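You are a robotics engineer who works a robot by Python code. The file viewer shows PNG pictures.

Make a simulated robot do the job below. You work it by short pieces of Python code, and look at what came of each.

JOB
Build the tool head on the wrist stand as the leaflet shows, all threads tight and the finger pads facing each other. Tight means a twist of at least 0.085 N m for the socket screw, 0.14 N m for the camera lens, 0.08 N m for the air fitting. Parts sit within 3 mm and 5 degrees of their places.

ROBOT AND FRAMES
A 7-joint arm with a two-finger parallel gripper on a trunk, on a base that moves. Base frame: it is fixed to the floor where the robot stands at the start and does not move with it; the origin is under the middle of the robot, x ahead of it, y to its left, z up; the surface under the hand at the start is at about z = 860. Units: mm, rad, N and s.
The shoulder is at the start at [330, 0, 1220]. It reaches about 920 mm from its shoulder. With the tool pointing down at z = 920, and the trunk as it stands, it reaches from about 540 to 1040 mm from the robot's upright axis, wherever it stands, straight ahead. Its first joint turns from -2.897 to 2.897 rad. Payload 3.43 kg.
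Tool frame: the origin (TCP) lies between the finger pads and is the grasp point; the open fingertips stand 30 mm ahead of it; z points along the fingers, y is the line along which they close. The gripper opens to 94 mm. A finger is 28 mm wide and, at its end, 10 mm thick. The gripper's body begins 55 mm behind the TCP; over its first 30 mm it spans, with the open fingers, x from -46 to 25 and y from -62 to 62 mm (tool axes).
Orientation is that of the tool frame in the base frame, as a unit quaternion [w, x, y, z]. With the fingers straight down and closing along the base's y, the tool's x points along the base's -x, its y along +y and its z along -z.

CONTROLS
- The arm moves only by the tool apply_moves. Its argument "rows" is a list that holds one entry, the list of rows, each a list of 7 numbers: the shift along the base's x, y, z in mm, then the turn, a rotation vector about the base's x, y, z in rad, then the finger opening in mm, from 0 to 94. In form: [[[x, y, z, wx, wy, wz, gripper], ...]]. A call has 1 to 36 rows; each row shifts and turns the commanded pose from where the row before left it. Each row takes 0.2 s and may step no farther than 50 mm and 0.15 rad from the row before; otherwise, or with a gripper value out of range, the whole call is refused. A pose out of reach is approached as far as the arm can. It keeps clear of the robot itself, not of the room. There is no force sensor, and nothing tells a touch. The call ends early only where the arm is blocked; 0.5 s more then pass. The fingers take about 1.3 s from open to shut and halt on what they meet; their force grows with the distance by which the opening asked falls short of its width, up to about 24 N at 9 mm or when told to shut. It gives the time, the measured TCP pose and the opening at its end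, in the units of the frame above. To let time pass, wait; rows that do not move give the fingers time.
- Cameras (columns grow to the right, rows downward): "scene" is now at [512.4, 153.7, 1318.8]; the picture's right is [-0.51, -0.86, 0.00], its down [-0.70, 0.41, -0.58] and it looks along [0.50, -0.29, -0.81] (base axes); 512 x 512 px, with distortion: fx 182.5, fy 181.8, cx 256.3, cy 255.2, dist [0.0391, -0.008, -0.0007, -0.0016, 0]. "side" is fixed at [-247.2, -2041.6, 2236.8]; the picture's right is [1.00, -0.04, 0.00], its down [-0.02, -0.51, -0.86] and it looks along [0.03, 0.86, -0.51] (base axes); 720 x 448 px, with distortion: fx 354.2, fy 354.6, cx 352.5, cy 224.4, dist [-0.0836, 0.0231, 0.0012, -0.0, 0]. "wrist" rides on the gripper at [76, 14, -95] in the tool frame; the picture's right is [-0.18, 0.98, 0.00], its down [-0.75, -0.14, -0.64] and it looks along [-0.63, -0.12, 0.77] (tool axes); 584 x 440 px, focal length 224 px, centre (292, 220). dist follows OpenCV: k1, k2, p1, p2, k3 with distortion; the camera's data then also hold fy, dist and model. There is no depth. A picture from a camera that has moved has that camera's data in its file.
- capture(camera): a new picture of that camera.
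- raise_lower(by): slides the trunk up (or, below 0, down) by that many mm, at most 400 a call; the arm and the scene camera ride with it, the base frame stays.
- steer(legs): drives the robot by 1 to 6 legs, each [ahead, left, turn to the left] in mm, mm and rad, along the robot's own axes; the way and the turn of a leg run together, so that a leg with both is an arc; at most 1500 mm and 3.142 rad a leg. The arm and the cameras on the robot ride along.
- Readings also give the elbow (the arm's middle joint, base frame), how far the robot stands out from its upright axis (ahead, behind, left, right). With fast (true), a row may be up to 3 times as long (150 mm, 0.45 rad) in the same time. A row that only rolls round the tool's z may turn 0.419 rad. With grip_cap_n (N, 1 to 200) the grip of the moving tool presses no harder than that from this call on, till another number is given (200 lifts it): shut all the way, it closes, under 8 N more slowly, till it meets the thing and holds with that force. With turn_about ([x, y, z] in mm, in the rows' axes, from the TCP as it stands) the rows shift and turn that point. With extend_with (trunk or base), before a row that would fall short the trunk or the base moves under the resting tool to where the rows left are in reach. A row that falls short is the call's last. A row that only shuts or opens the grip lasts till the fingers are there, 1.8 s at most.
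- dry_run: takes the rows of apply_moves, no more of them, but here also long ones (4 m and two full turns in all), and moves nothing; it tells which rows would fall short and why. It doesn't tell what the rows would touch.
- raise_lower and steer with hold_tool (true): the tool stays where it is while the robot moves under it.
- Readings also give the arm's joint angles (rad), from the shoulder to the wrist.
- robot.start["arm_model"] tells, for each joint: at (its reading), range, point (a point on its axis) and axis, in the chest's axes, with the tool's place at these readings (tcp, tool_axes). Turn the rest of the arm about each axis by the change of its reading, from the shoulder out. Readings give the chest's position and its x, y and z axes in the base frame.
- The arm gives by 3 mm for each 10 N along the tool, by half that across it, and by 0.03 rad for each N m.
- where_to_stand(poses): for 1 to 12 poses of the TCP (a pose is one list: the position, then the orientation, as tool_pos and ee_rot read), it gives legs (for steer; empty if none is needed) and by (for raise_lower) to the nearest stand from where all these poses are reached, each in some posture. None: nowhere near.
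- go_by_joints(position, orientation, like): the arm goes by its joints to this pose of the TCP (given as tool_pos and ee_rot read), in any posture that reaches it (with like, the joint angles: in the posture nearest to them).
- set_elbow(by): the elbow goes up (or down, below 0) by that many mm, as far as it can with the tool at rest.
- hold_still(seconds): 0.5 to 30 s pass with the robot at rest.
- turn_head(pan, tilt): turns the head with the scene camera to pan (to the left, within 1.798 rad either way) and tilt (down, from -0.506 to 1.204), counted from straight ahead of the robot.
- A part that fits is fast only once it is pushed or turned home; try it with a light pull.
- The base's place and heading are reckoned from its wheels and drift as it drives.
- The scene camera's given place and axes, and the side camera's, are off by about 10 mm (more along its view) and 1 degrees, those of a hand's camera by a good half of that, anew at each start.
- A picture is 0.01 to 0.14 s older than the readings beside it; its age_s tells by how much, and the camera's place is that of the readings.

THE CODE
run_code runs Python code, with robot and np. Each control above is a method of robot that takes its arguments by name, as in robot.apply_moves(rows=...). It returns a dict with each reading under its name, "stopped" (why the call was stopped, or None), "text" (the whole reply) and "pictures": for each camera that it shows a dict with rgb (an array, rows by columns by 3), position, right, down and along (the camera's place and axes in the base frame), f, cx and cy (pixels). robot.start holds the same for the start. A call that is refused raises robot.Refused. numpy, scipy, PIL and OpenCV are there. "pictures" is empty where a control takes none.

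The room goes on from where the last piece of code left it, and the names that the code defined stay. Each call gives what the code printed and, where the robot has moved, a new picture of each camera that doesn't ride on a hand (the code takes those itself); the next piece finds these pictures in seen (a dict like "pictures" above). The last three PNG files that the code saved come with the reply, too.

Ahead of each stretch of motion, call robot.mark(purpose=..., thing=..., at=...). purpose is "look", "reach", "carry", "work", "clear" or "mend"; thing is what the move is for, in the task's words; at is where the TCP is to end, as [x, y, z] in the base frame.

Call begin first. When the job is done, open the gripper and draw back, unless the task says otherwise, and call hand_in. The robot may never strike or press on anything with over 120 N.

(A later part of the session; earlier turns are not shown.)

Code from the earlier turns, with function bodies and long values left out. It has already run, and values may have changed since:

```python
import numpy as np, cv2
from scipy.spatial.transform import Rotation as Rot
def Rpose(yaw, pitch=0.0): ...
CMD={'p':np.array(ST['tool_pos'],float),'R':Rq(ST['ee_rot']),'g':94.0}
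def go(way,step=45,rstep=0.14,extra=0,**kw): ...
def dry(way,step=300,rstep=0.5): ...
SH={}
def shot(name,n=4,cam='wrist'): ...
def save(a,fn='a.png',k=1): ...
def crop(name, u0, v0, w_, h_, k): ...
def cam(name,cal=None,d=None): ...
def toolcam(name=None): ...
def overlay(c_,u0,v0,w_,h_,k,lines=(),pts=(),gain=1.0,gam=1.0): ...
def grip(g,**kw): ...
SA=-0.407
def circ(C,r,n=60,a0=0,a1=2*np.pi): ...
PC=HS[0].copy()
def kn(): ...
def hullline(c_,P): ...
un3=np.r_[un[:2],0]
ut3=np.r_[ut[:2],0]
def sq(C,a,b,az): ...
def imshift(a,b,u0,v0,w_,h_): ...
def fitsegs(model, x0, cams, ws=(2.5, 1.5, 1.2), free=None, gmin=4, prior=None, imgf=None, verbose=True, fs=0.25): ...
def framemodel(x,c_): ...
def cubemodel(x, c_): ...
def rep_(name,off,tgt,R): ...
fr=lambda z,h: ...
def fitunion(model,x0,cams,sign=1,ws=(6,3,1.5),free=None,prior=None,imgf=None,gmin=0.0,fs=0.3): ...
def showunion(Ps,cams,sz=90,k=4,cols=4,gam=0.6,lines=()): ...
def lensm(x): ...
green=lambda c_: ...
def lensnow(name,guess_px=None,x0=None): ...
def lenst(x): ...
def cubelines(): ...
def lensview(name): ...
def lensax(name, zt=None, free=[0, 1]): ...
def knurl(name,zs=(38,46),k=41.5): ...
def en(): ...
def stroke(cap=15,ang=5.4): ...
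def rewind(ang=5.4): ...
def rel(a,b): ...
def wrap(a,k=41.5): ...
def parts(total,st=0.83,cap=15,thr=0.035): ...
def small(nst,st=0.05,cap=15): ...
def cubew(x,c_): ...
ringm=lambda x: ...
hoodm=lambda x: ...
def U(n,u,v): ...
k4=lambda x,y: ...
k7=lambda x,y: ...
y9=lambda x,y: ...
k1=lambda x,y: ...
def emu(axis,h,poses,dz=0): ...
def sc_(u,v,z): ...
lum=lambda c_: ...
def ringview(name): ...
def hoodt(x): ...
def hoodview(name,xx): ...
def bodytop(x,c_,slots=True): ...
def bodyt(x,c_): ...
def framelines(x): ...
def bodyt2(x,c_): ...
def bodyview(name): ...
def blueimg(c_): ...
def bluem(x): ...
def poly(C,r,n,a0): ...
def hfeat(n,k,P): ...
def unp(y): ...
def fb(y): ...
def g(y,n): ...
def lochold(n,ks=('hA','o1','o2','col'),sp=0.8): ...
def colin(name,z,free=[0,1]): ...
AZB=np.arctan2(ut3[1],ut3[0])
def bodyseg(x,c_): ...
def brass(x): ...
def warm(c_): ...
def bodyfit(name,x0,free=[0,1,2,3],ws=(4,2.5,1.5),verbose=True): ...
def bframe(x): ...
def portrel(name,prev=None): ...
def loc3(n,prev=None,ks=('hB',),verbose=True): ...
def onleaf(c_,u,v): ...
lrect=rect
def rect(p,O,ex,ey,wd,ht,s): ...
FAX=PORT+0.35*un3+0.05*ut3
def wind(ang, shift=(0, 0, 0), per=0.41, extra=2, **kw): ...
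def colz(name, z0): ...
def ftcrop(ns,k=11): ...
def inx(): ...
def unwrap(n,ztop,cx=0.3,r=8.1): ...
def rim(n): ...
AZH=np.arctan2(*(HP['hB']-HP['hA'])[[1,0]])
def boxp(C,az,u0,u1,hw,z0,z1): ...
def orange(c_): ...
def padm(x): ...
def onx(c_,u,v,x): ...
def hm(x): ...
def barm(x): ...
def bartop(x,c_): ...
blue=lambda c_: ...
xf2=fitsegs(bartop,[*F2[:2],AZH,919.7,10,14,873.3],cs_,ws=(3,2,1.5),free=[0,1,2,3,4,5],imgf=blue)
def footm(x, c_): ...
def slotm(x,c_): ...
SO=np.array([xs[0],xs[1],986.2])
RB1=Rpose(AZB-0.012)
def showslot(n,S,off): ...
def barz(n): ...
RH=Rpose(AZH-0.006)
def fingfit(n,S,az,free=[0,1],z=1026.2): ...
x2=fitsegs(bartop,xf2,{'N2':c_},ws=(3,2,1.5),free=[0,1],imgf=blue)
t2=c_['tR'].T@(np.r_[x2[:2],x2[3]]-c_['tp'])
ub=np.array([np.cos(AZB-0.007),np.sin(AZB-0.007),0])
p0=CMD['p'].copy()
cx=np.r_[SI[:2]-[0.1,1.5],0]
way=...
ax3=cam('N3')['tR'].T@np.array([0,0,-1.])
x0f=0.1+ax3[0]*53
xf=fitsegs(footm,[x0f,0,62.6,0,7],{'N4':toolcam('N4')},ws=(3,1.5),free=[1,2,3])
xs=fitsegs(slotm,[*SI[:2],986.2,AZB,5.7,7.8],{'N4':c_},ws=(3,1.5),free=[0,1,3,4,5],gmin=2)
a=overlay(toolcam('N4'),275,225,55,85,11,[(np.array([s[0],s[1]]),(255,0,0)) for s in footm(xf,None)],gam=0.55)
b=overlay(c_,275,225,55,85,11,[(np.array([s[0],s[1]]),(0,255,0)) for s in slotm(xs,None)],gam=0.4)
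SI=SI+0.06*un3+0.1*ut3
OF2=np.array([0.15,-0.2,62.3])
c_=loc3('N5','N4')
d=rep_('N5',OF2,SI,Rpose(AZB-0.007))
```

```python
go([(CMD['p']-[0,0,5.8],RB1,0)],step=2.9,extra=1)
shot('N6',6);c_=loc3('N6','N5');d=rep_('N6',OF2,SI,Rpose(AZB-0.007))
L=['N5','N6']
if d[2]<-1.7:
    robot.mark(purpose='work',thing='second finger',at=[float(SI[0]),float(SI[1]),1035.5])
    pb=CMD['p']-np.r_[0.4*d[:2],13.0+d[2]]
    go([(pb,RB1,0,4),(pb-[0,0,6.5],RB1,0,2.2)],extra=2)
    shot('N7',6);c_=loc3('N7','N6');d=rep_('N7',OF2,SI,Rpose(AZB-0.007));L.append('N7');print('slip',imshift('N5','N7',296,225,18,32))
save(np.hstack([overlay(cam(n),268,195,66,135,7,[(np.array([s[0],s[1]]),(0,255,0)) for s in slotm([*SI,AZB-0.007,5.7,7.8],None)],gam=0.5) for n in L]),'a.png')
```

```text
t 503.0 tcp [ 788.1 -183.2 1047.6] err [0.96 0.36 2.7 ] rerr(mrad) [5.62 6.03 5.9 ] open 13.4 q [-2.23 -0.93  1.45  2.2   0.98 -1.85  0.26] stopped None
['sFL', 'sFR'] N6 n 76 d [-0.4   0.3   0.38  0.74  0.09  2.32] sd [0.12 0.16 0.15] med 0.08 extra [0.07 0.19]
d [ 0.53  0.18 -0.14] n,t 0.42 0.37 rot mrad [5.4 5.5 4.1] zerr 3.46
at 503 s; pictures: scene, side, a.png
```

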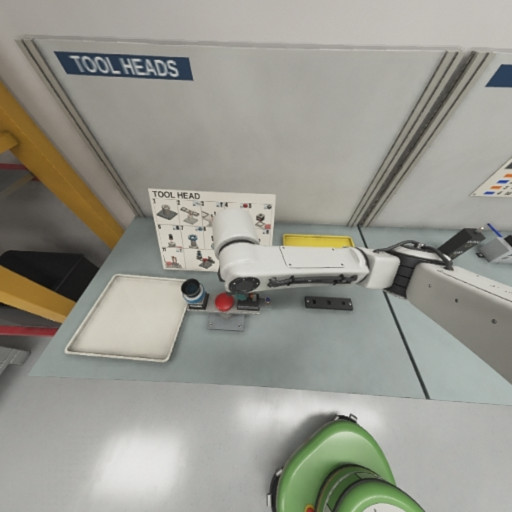

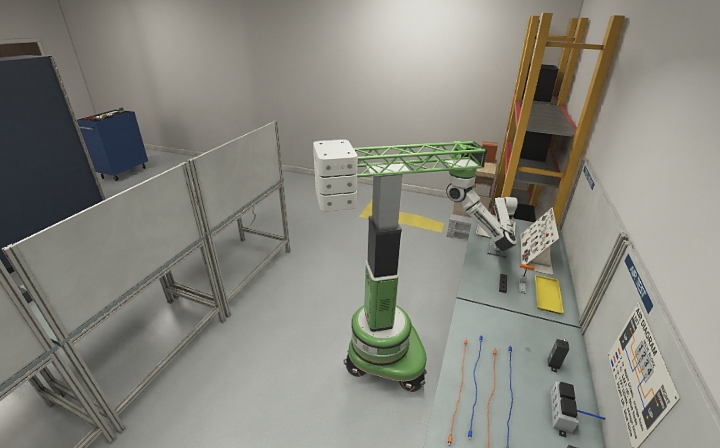

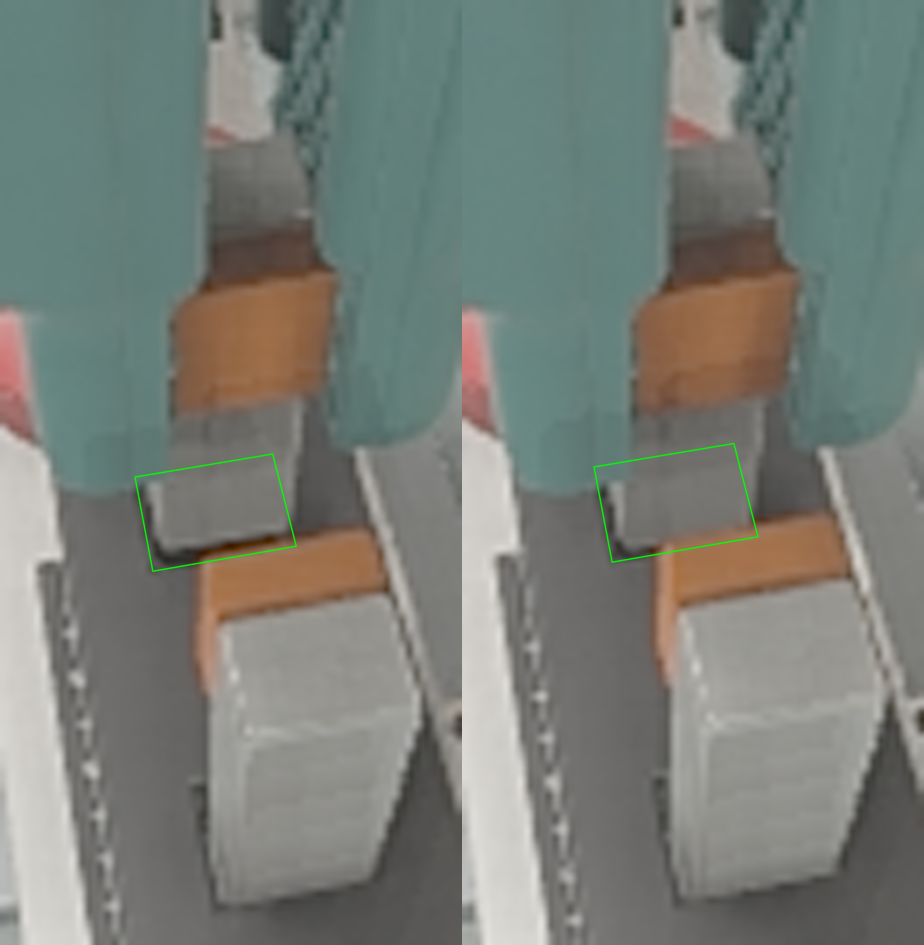

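```python
robot.mark(purpose='mend',thing='second finger',at=[float(SI[0]),float(SI[1]),1047.0])
go([(CMD['p']-0.55*un3-0.5*ut3+[0,0,1.6],RB1,0)],extra=2)
shot('N7',6);c_=loc3('N7','N6');d=rep_('N7',OF2,SI,Rpose(AZB-0.007))
save(np.hstack([overlay(cam(n),275,240,50,50,14,[(np.array([s[0],s[1]]),(0,255,0)) for s in slotm([*SI,AZB-0.007,5.7,7.8],None)],gam=0.45) for n in ('N6','N7')]),'a.png')
```

```text
t 503.7 tcp [ 786.7 -183.  1046.7] err [0.26 0.8  0.2 ] rerr(mrad) [5.62 6.03 5.9 ] open 13.4 q [-2.23 -0.92  1.45  2.2   0.97 -1.85  0.26] stopped None
['sFL', 'sFR'] N7 n 77 d [-0.28  0.77 -0.26 -0.31 -1.03  3.46] sd [0.12 0.15 0.15] med 0.08 extra [0.18 0.14]
d [-0.17  0.2  -1.61] n,t -0.24 0.11 rot mrad [4.5 5.9 4.6] zerr 0.39
at 504 s; pictures: scene, side, a.png
```

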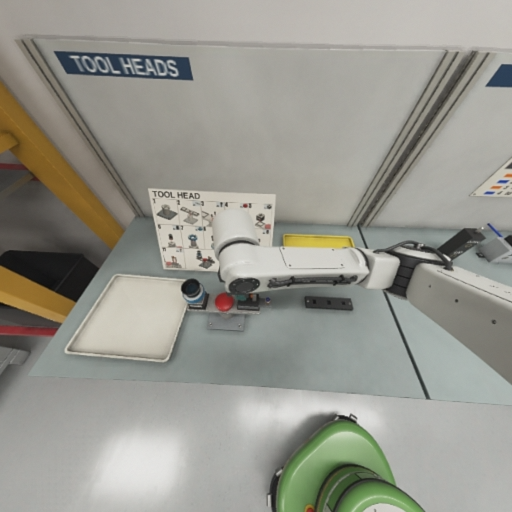

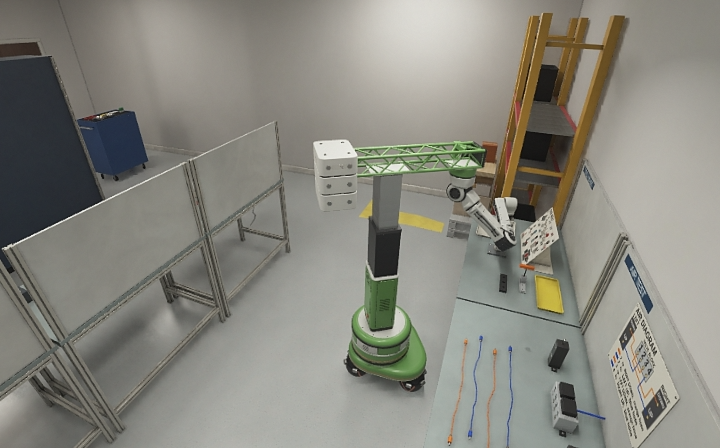

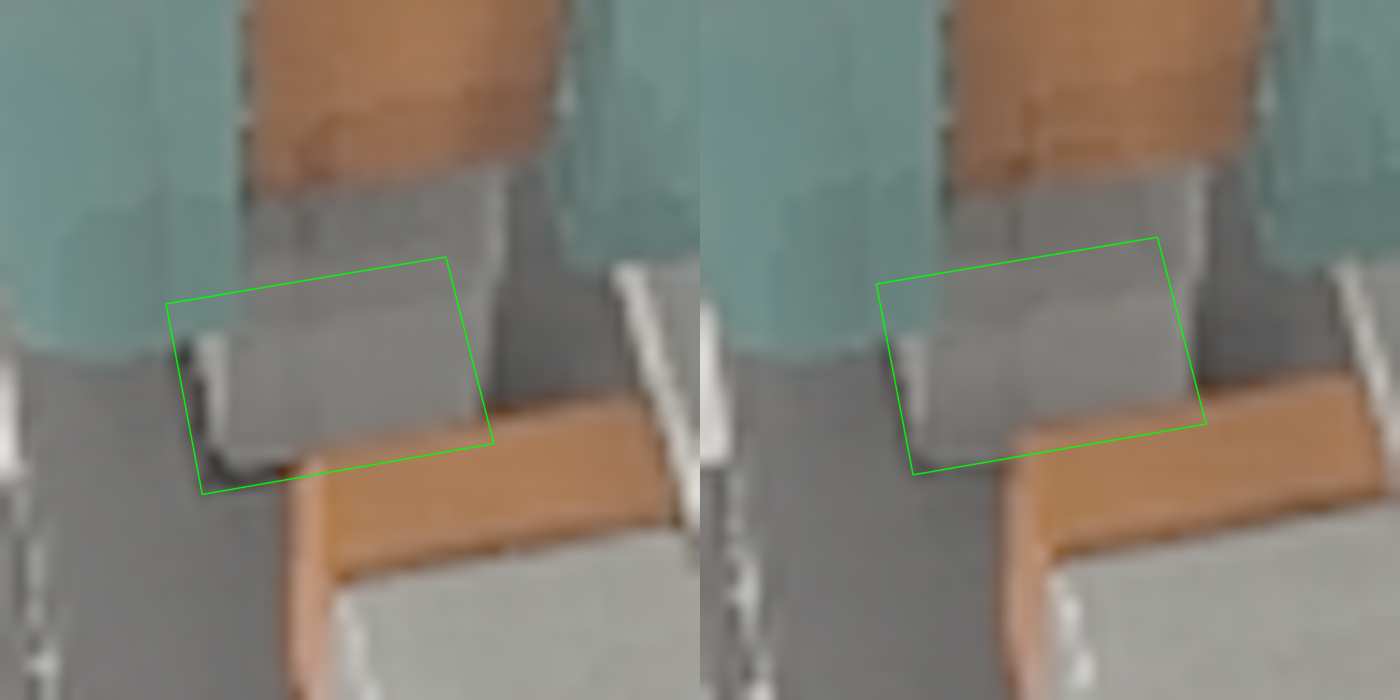

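```python
robot.mark(purpose='work',thing='second finger',at=[float(SI[0]),float(SI[1]),1035.5])
pb=CMD['p']-np.r_[0,0,13.0+d[2]]
go([(pb,RB1,0,4),(pb-[0,0,7.5],RB1,0,2.5)],extra=2)
shot('N8',6);c_=loc3('N8','N7');d=rep_('N8',OF2,SI,Rpose(AZB-0.007));print('slip',imshift('N7','N8',296,222,16,20))
save(np.hstack([overlay(cam(n),268,195,66,135,7,[(np.array([s[0],s[1]]),(0,255,0)) for s in slotm([*SI,AZB-0.007,5.7,7.8],None)],gam=0.5) for n in ('N7','N8')]),'a.png')
```

```text
t 505.4 tcp [ 786.9 -182.3 1035.8] err [0.46 1.5  8.19] rerr(mrad) [5.62 6.03 7.57] open 13.4 q [-2.22 -0.91  1.42  2.19  0.95 -1.82  0.25] stopped None
['sFL', 'sFR'] N8 n 74 d [-0.59  0.82 -0.03  1.2   1.03  4.18] sd [0.11 0.15 0.15] med 0.07 extra [0.17 0.09]
d [ -0.18   0.31 -12.43] n,t -0.29 0.21 rot mrad [6.6 4.4 5.7] zerr 8.47
slip [0.07 0.18]
at 505 s; pictures: scene, side, a.png
```

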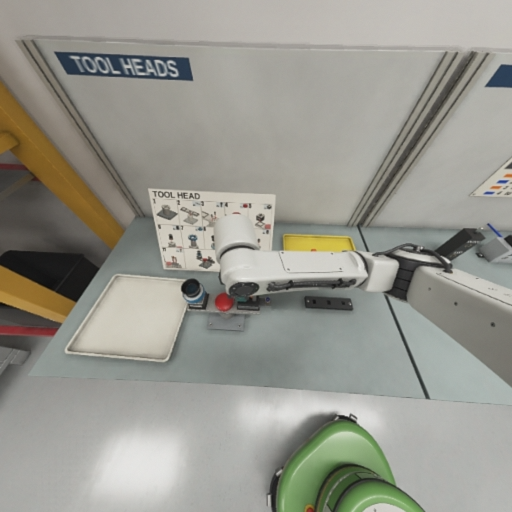

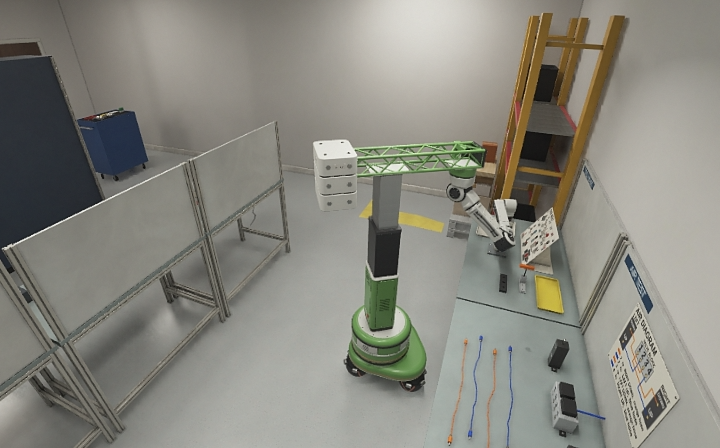

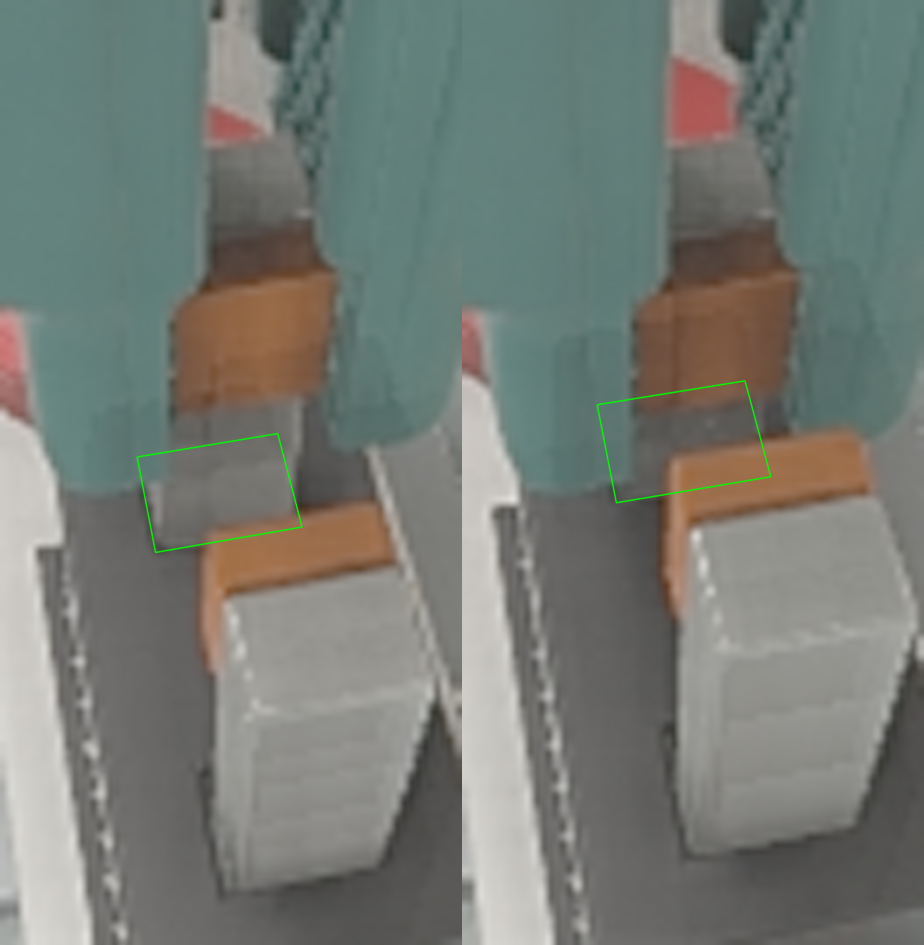

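```python
z8=c_['tp'][2]
go([(np.r_[CMD['p'][:2],z8-0.6+1.5],RB1,0)],step=4,extra=2)
shot('N9',6);c_=loc3('N9','N8');d=rep_('N9',OF2,SI,Rpose(AZB-0.007));print('rise',c_['tp'][2]-z8)
```

```text
t 506.5 tcp [ 786.5 -182.1 1037.4] err [0.06 1.7  0.43] rerr(mrad) [5.62 6.03 7.57] open 13.4 q [-2.23 -0.92  1.43  2.19  0.95 -1.83  0.25] stopped None
['sFL', 'sFR'] N9 n 74 d [-0.16  0.15  0.43  0.36  0.49  5.13] sd [0.11 0.15 0.15] med 0.08 extra [0.08 0.09]
d [ -0.27   0.27 -10.75] n,t -0.35 0.14 rot mrad [5.  6.6 5.1] zerr 0.78
rise 1.6759737186976054
at 507 s; pictures: scene, side
```

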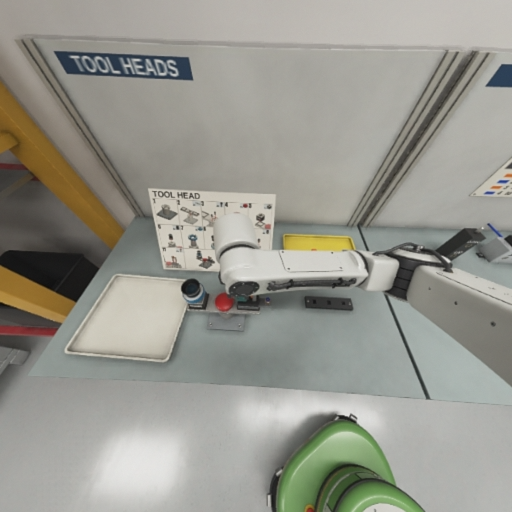

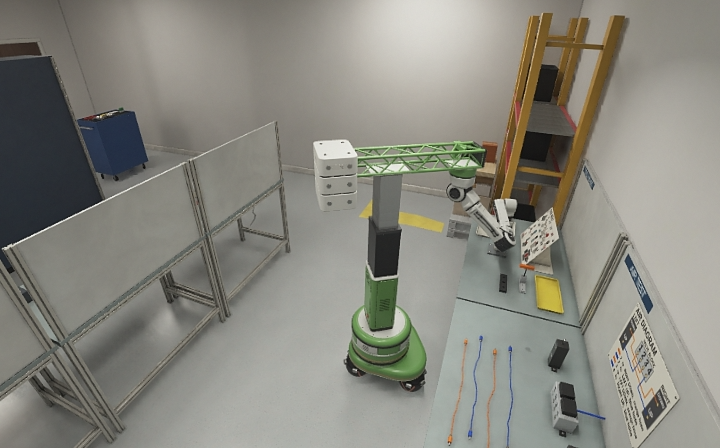

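```python
pz=np.r_[CMD['p'][:2]+0.2*un3[:2],z8-0.8-2.0]
end=np.r_[(PC-32*un3-15*ut3)[:2],1122.0]
up=np.r_[pz[:2],1078.0]
r=dry([(pz,RB1,0),(up,RB1,30),(end,Rpose(SA),94)])
go([(pz,RB1,0)],step=2.5,extra=1)
shot('N10',4);c_=loc3('N10','N9');print('z vs floor',c_['tp'][2]-z8)
robot.mark(purpose='clear',thing='second finger',at=[float(x) for x in end])
grip(30)
go([(up,RB1,36)],step=23)
shot('N11',8);save(SH['N11']['rgb'][::-1,::-1],'a.png',2)
if 'every row' in r['text']:
    go([(end,Rpose(SA),94)],extra=2);shot('N12',10);save(SH['N12']['rgb'][::-1,::-1],'b.png',2)
```

```text
6 every row is in reach
t 507.2 tcp [ 786.2 -183.4 1035.6] err [-0.42  0.48  2.33] rerr(mrad) [5.62 6.03 7.57] open 13.4 q [-2.22 -0.91  1.42  2.19  0.95 -1.83  0.25] stopped None
['sFL', 'sFR'] N10 n 75 d [ 0.04  0.98 -0.23  0.23 -0.43  3.46] sd [0.11 0.15 0.15] med 0.08 extra [0.18 0.15]
z vs floor 0.10061666266938118
t 508.2 tcp [ 786.7 -182.9 1034.6] err [0.08 0.98 1.33] rerr(mrad) [5.62 6.03 7.57] open 30.3 q [-2.22 -0.91  1.42  2.19  0.95 -1.82  0.25] stopped None
t 509.2 tcp [ 785.2 -182.  1079. ] err [-1.42  1.88  1.  ] rerr(mrad) [5.62 6.03 7.57] open 36.2 q [-2.25 -0.95  1.52  2.25  1.05 -1.91  0.3 ] stopped None
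t 512.1 tcp [ 772.6 -129.9 1123.8] err [-1.19  1.33  1.8 ] rerr(mrad) [ 8.99 -5.94 -1.91] open 93.8 q [-2.44 -1.    1.65  2.27  1.15 -1.97  2.03] stopped None
at 512 s; pictures: scene, side, a.png, b.png
```

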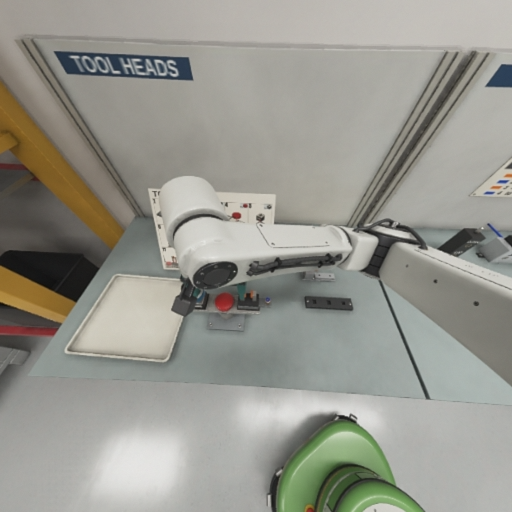

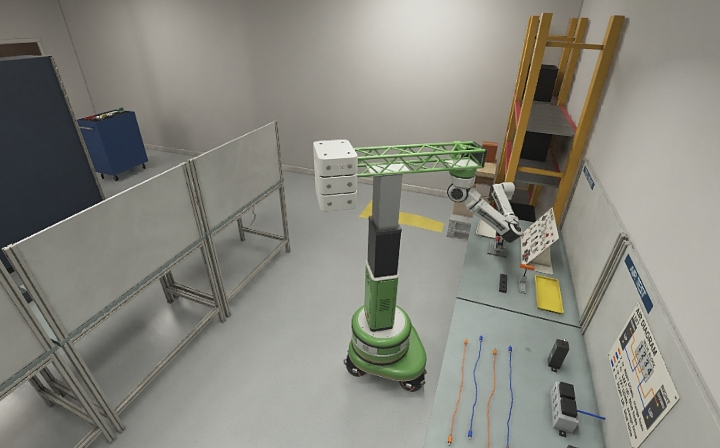

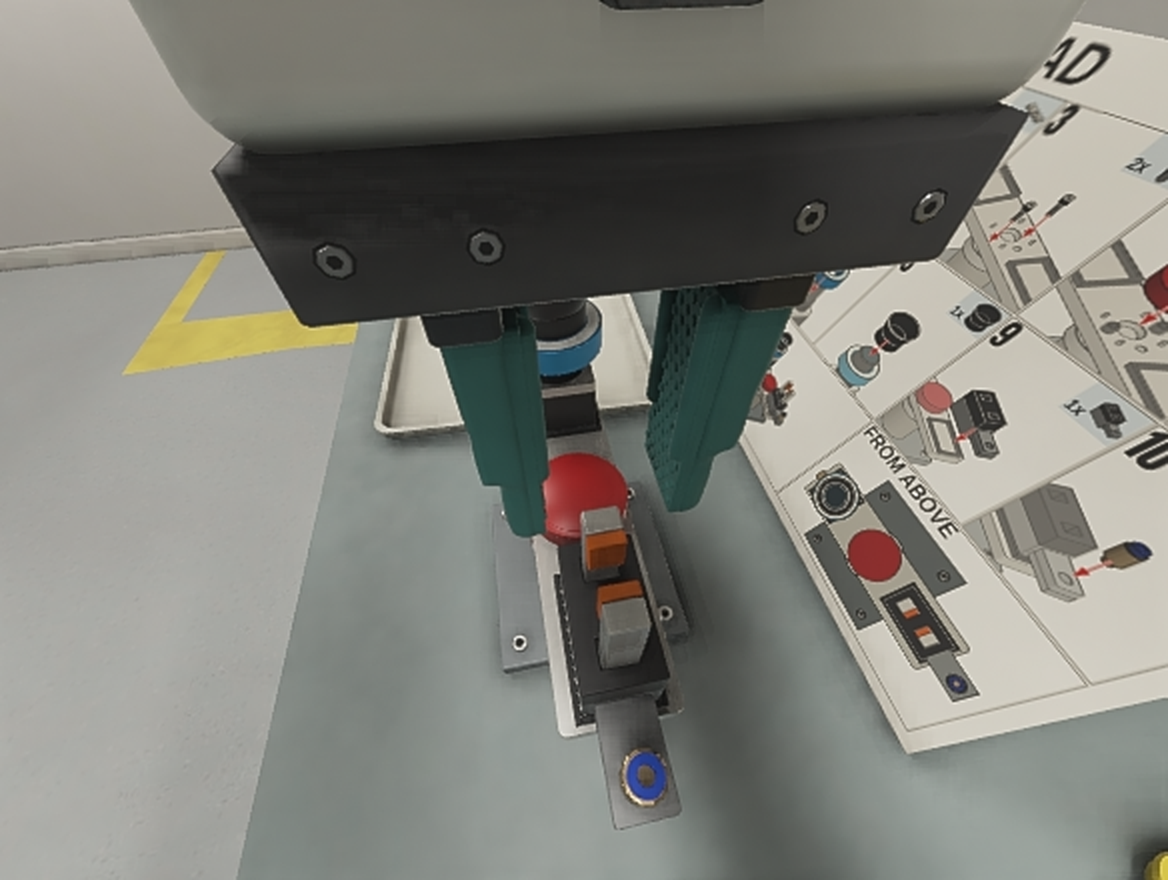

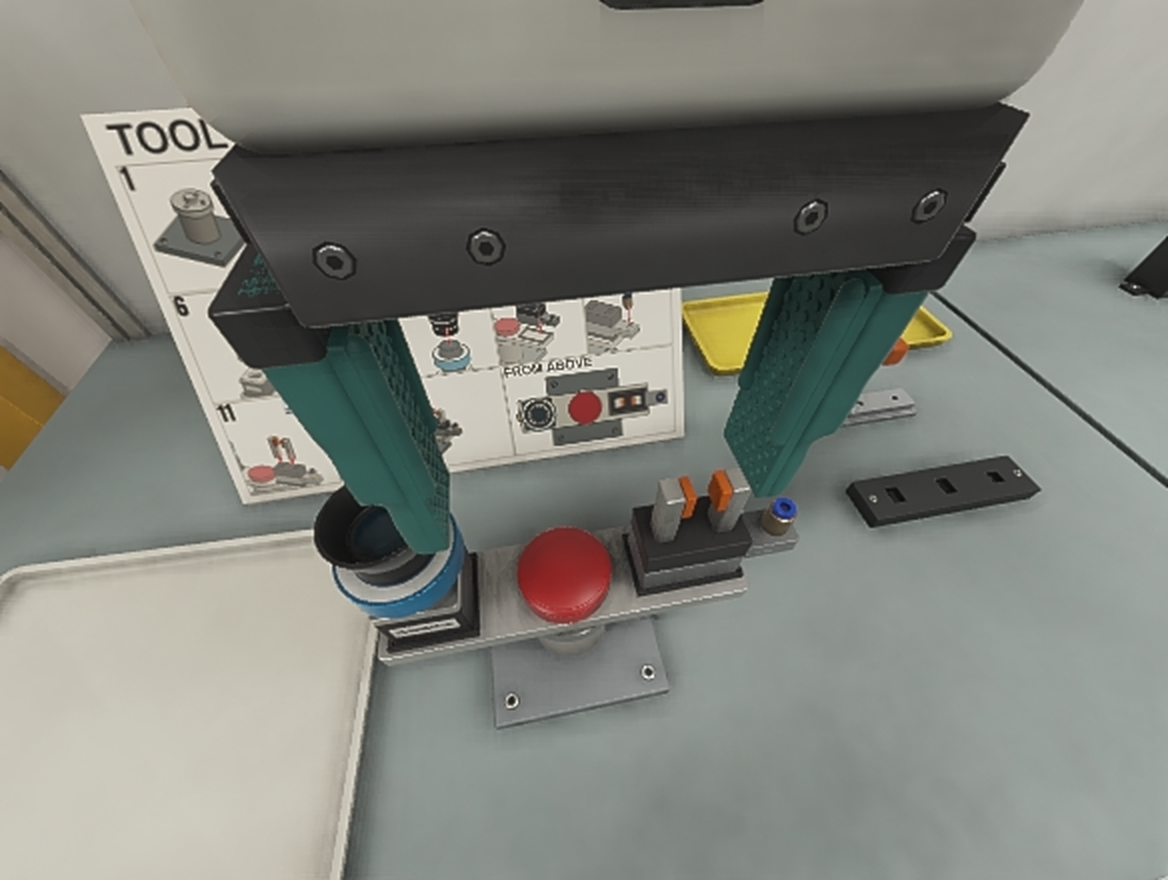

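```python
c_=loc3('N12');c11=loc3('N11','N4')
az=AZB-0.007;ls=[]
for S,a in ((SO,az+np.pi),(SI,az)):
    for B in barm([S[0],S[1],a,1026.3,10,14,986.2]): ls.append((hullline(c_,B),(0,255,0)))
ls+=[(circ([*FAX[:2],988.7],6),(0,255,0)),(circ([*FAX[:2],967.4],8),(255,0,0)),(sq((SO+SI)/2,60,34,az),(255,255,0))]
save(np.hstack([overlay(c_,305,225,105,80,8,ls,gam=0.55),overlay(c_,305,225,105,80,8,[],gam=0.55)]),'a.png')
cs_={'N12':c_,'N11':c11}
for k,S in (('outer',SO),('inner',SI)):
    x=fitsegs(bartop,[S[0],S[1],az,1026.3,9.54,12.7,0],cs_,ws=(2,1.5),free=[0,1,3],imgf=blue,verbose=False);D=np.r_[x[:2],0]-S;print(k,'top off n,t',(D@un3).round(2),(D@ut3).round(2),'z',x[3].round(2))
x=fitunion(bluem,[*FAX[:2],5.99,985.3,988.7],cs_,sign=-1,imgf=blueimg,ws=(2,1.5),free=[0,1,3,4])
Pf=onleaf(*U('L3',243,315));Pa=onleaf(*U('L3',400,288))
save(np.hstack([lrect('L3',Pf,45,8),lrect('N4',Pa,60,6)]),'b.png')
save(255*(np.clip(crop('N12',150,225,260,145,6),0,255)/255)**0.7,'c.png')
```

```text
['sFL', 'sFR', 'hB'] N12 n 68 d [ 0.2   0.73 -0.2   0.66  1.61  1.07] sd [0.14 0.19 0.22] med 0.07 extra [0.11 0.1  0.21]
['sFR', 'sBR'] N11 n 74 d [ 0.29  0.18  0.5  -0.62 -1.61  3.67] sd [0.17 0.19 0.21] med 0.07 extra [0.19 0.35]
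outer top off n,t -0.25 -0.88 z 1026.93
inner top off n,t -0.02 -0.38 z 1026.54
fit [757.3, -249.44, 5.99, 986.17, 989.28] {'N12': (23, 0.08), 'N11': (45, 0.1)}
at 512 s; pictures: a.png, b.png, c.png
```

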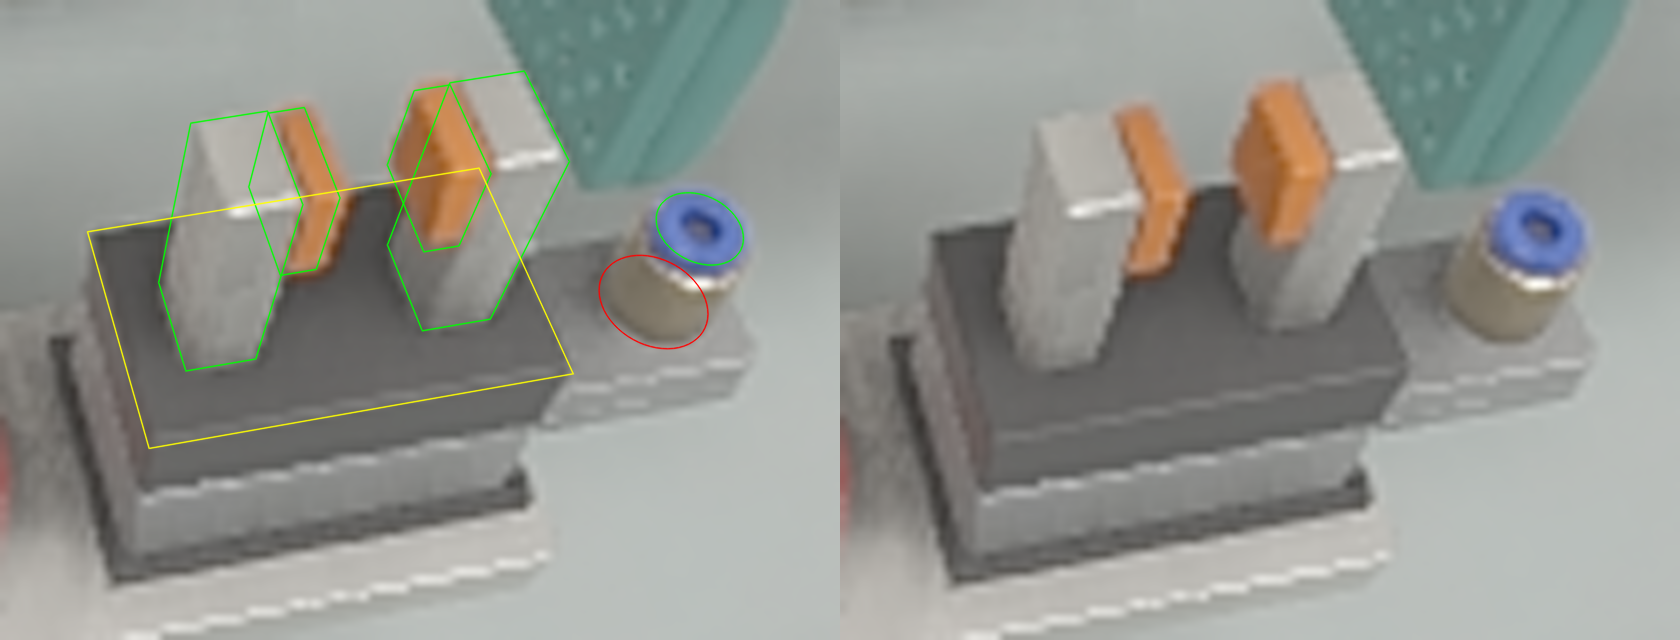

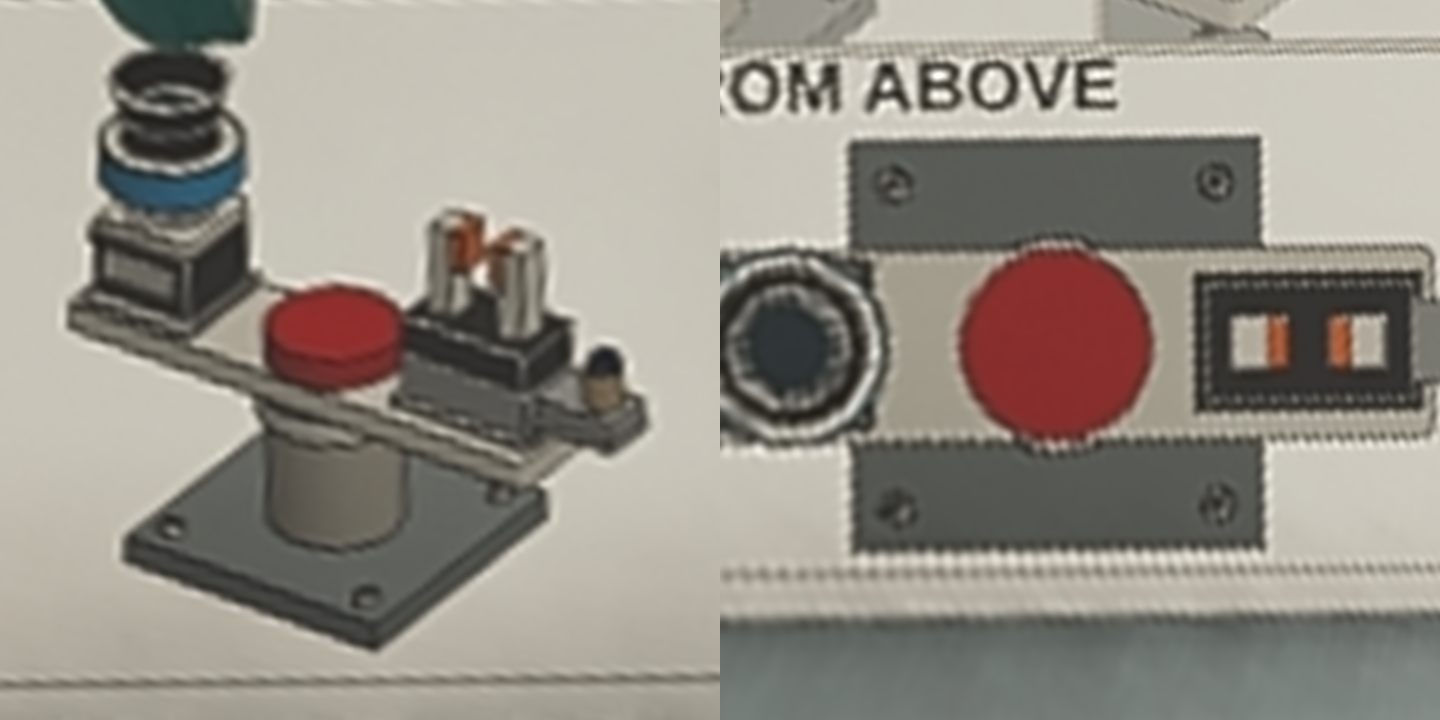

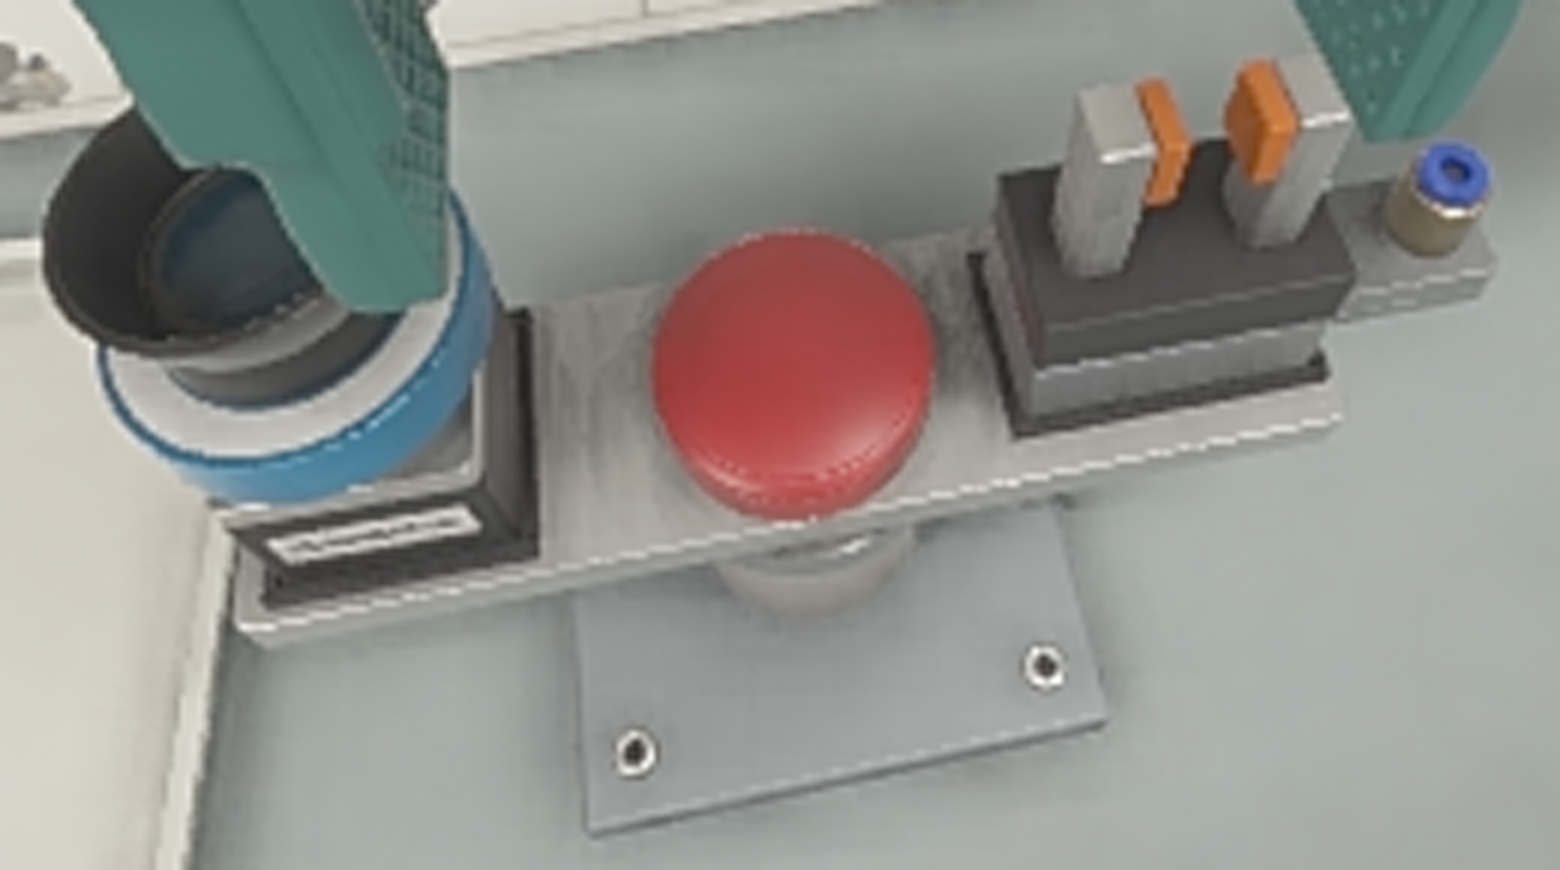

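```python
e2=np.r_[(PC-135*un3-50*ut3)[:2],1122.0]
r=dry([(e2,CMD['R'],94)],step=40)
if 'every row' in r['text']:
    robot.mark(purpose='clear',thing='tool head',at=[float(x) for x in e2])
    go([(e2,CMD['R'],94)],extra=1);shot('N13',8);save(SH['N13']['rgb'][::-1,::-1],'a.png',2)
```

```text
3 every row is in reach
t 513.1 tcp [ 666.5 -122.3 1123.7] err [1.15 0.3  1.7 ] rerr(mrad) [ 8.58 -7.89  2.41] open 93.8 q [-2.43 -0.97  1.49  2.56  1.14 -2.01  2.35] stopped None
at 513 s; pictures: scene, side, a.png
```

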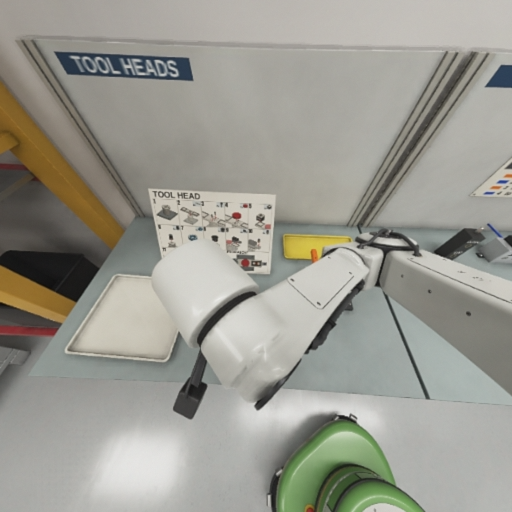

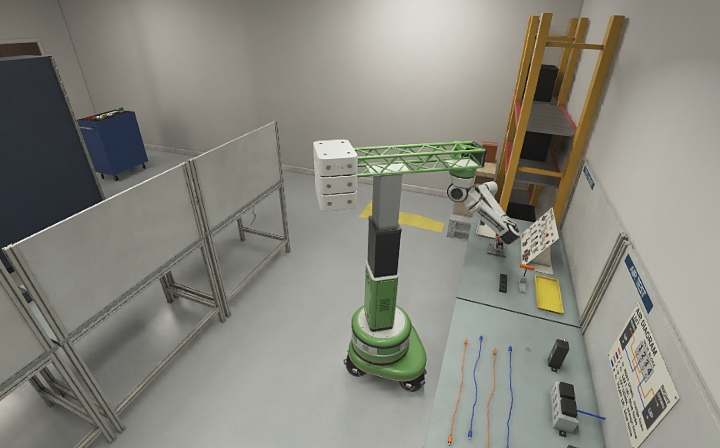

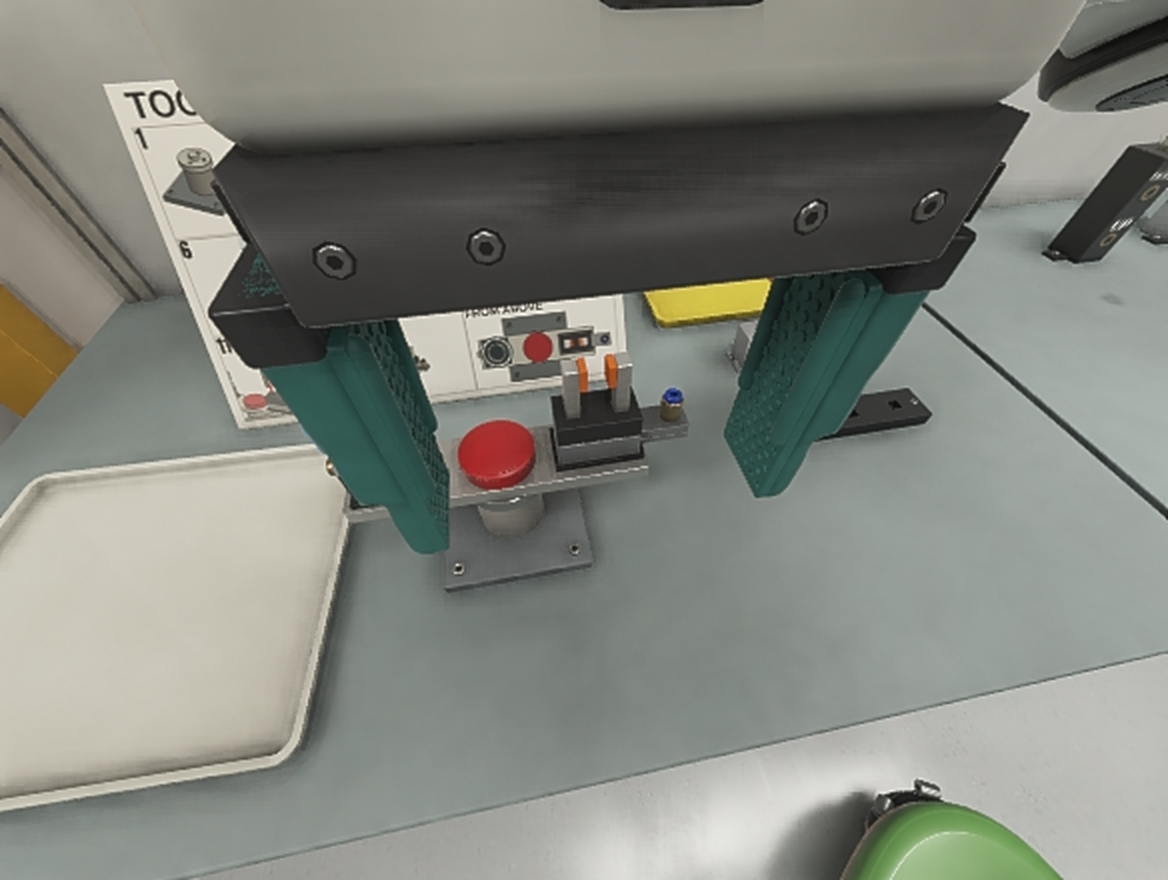

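Request:
hand_in()

```text
Handed in.
```

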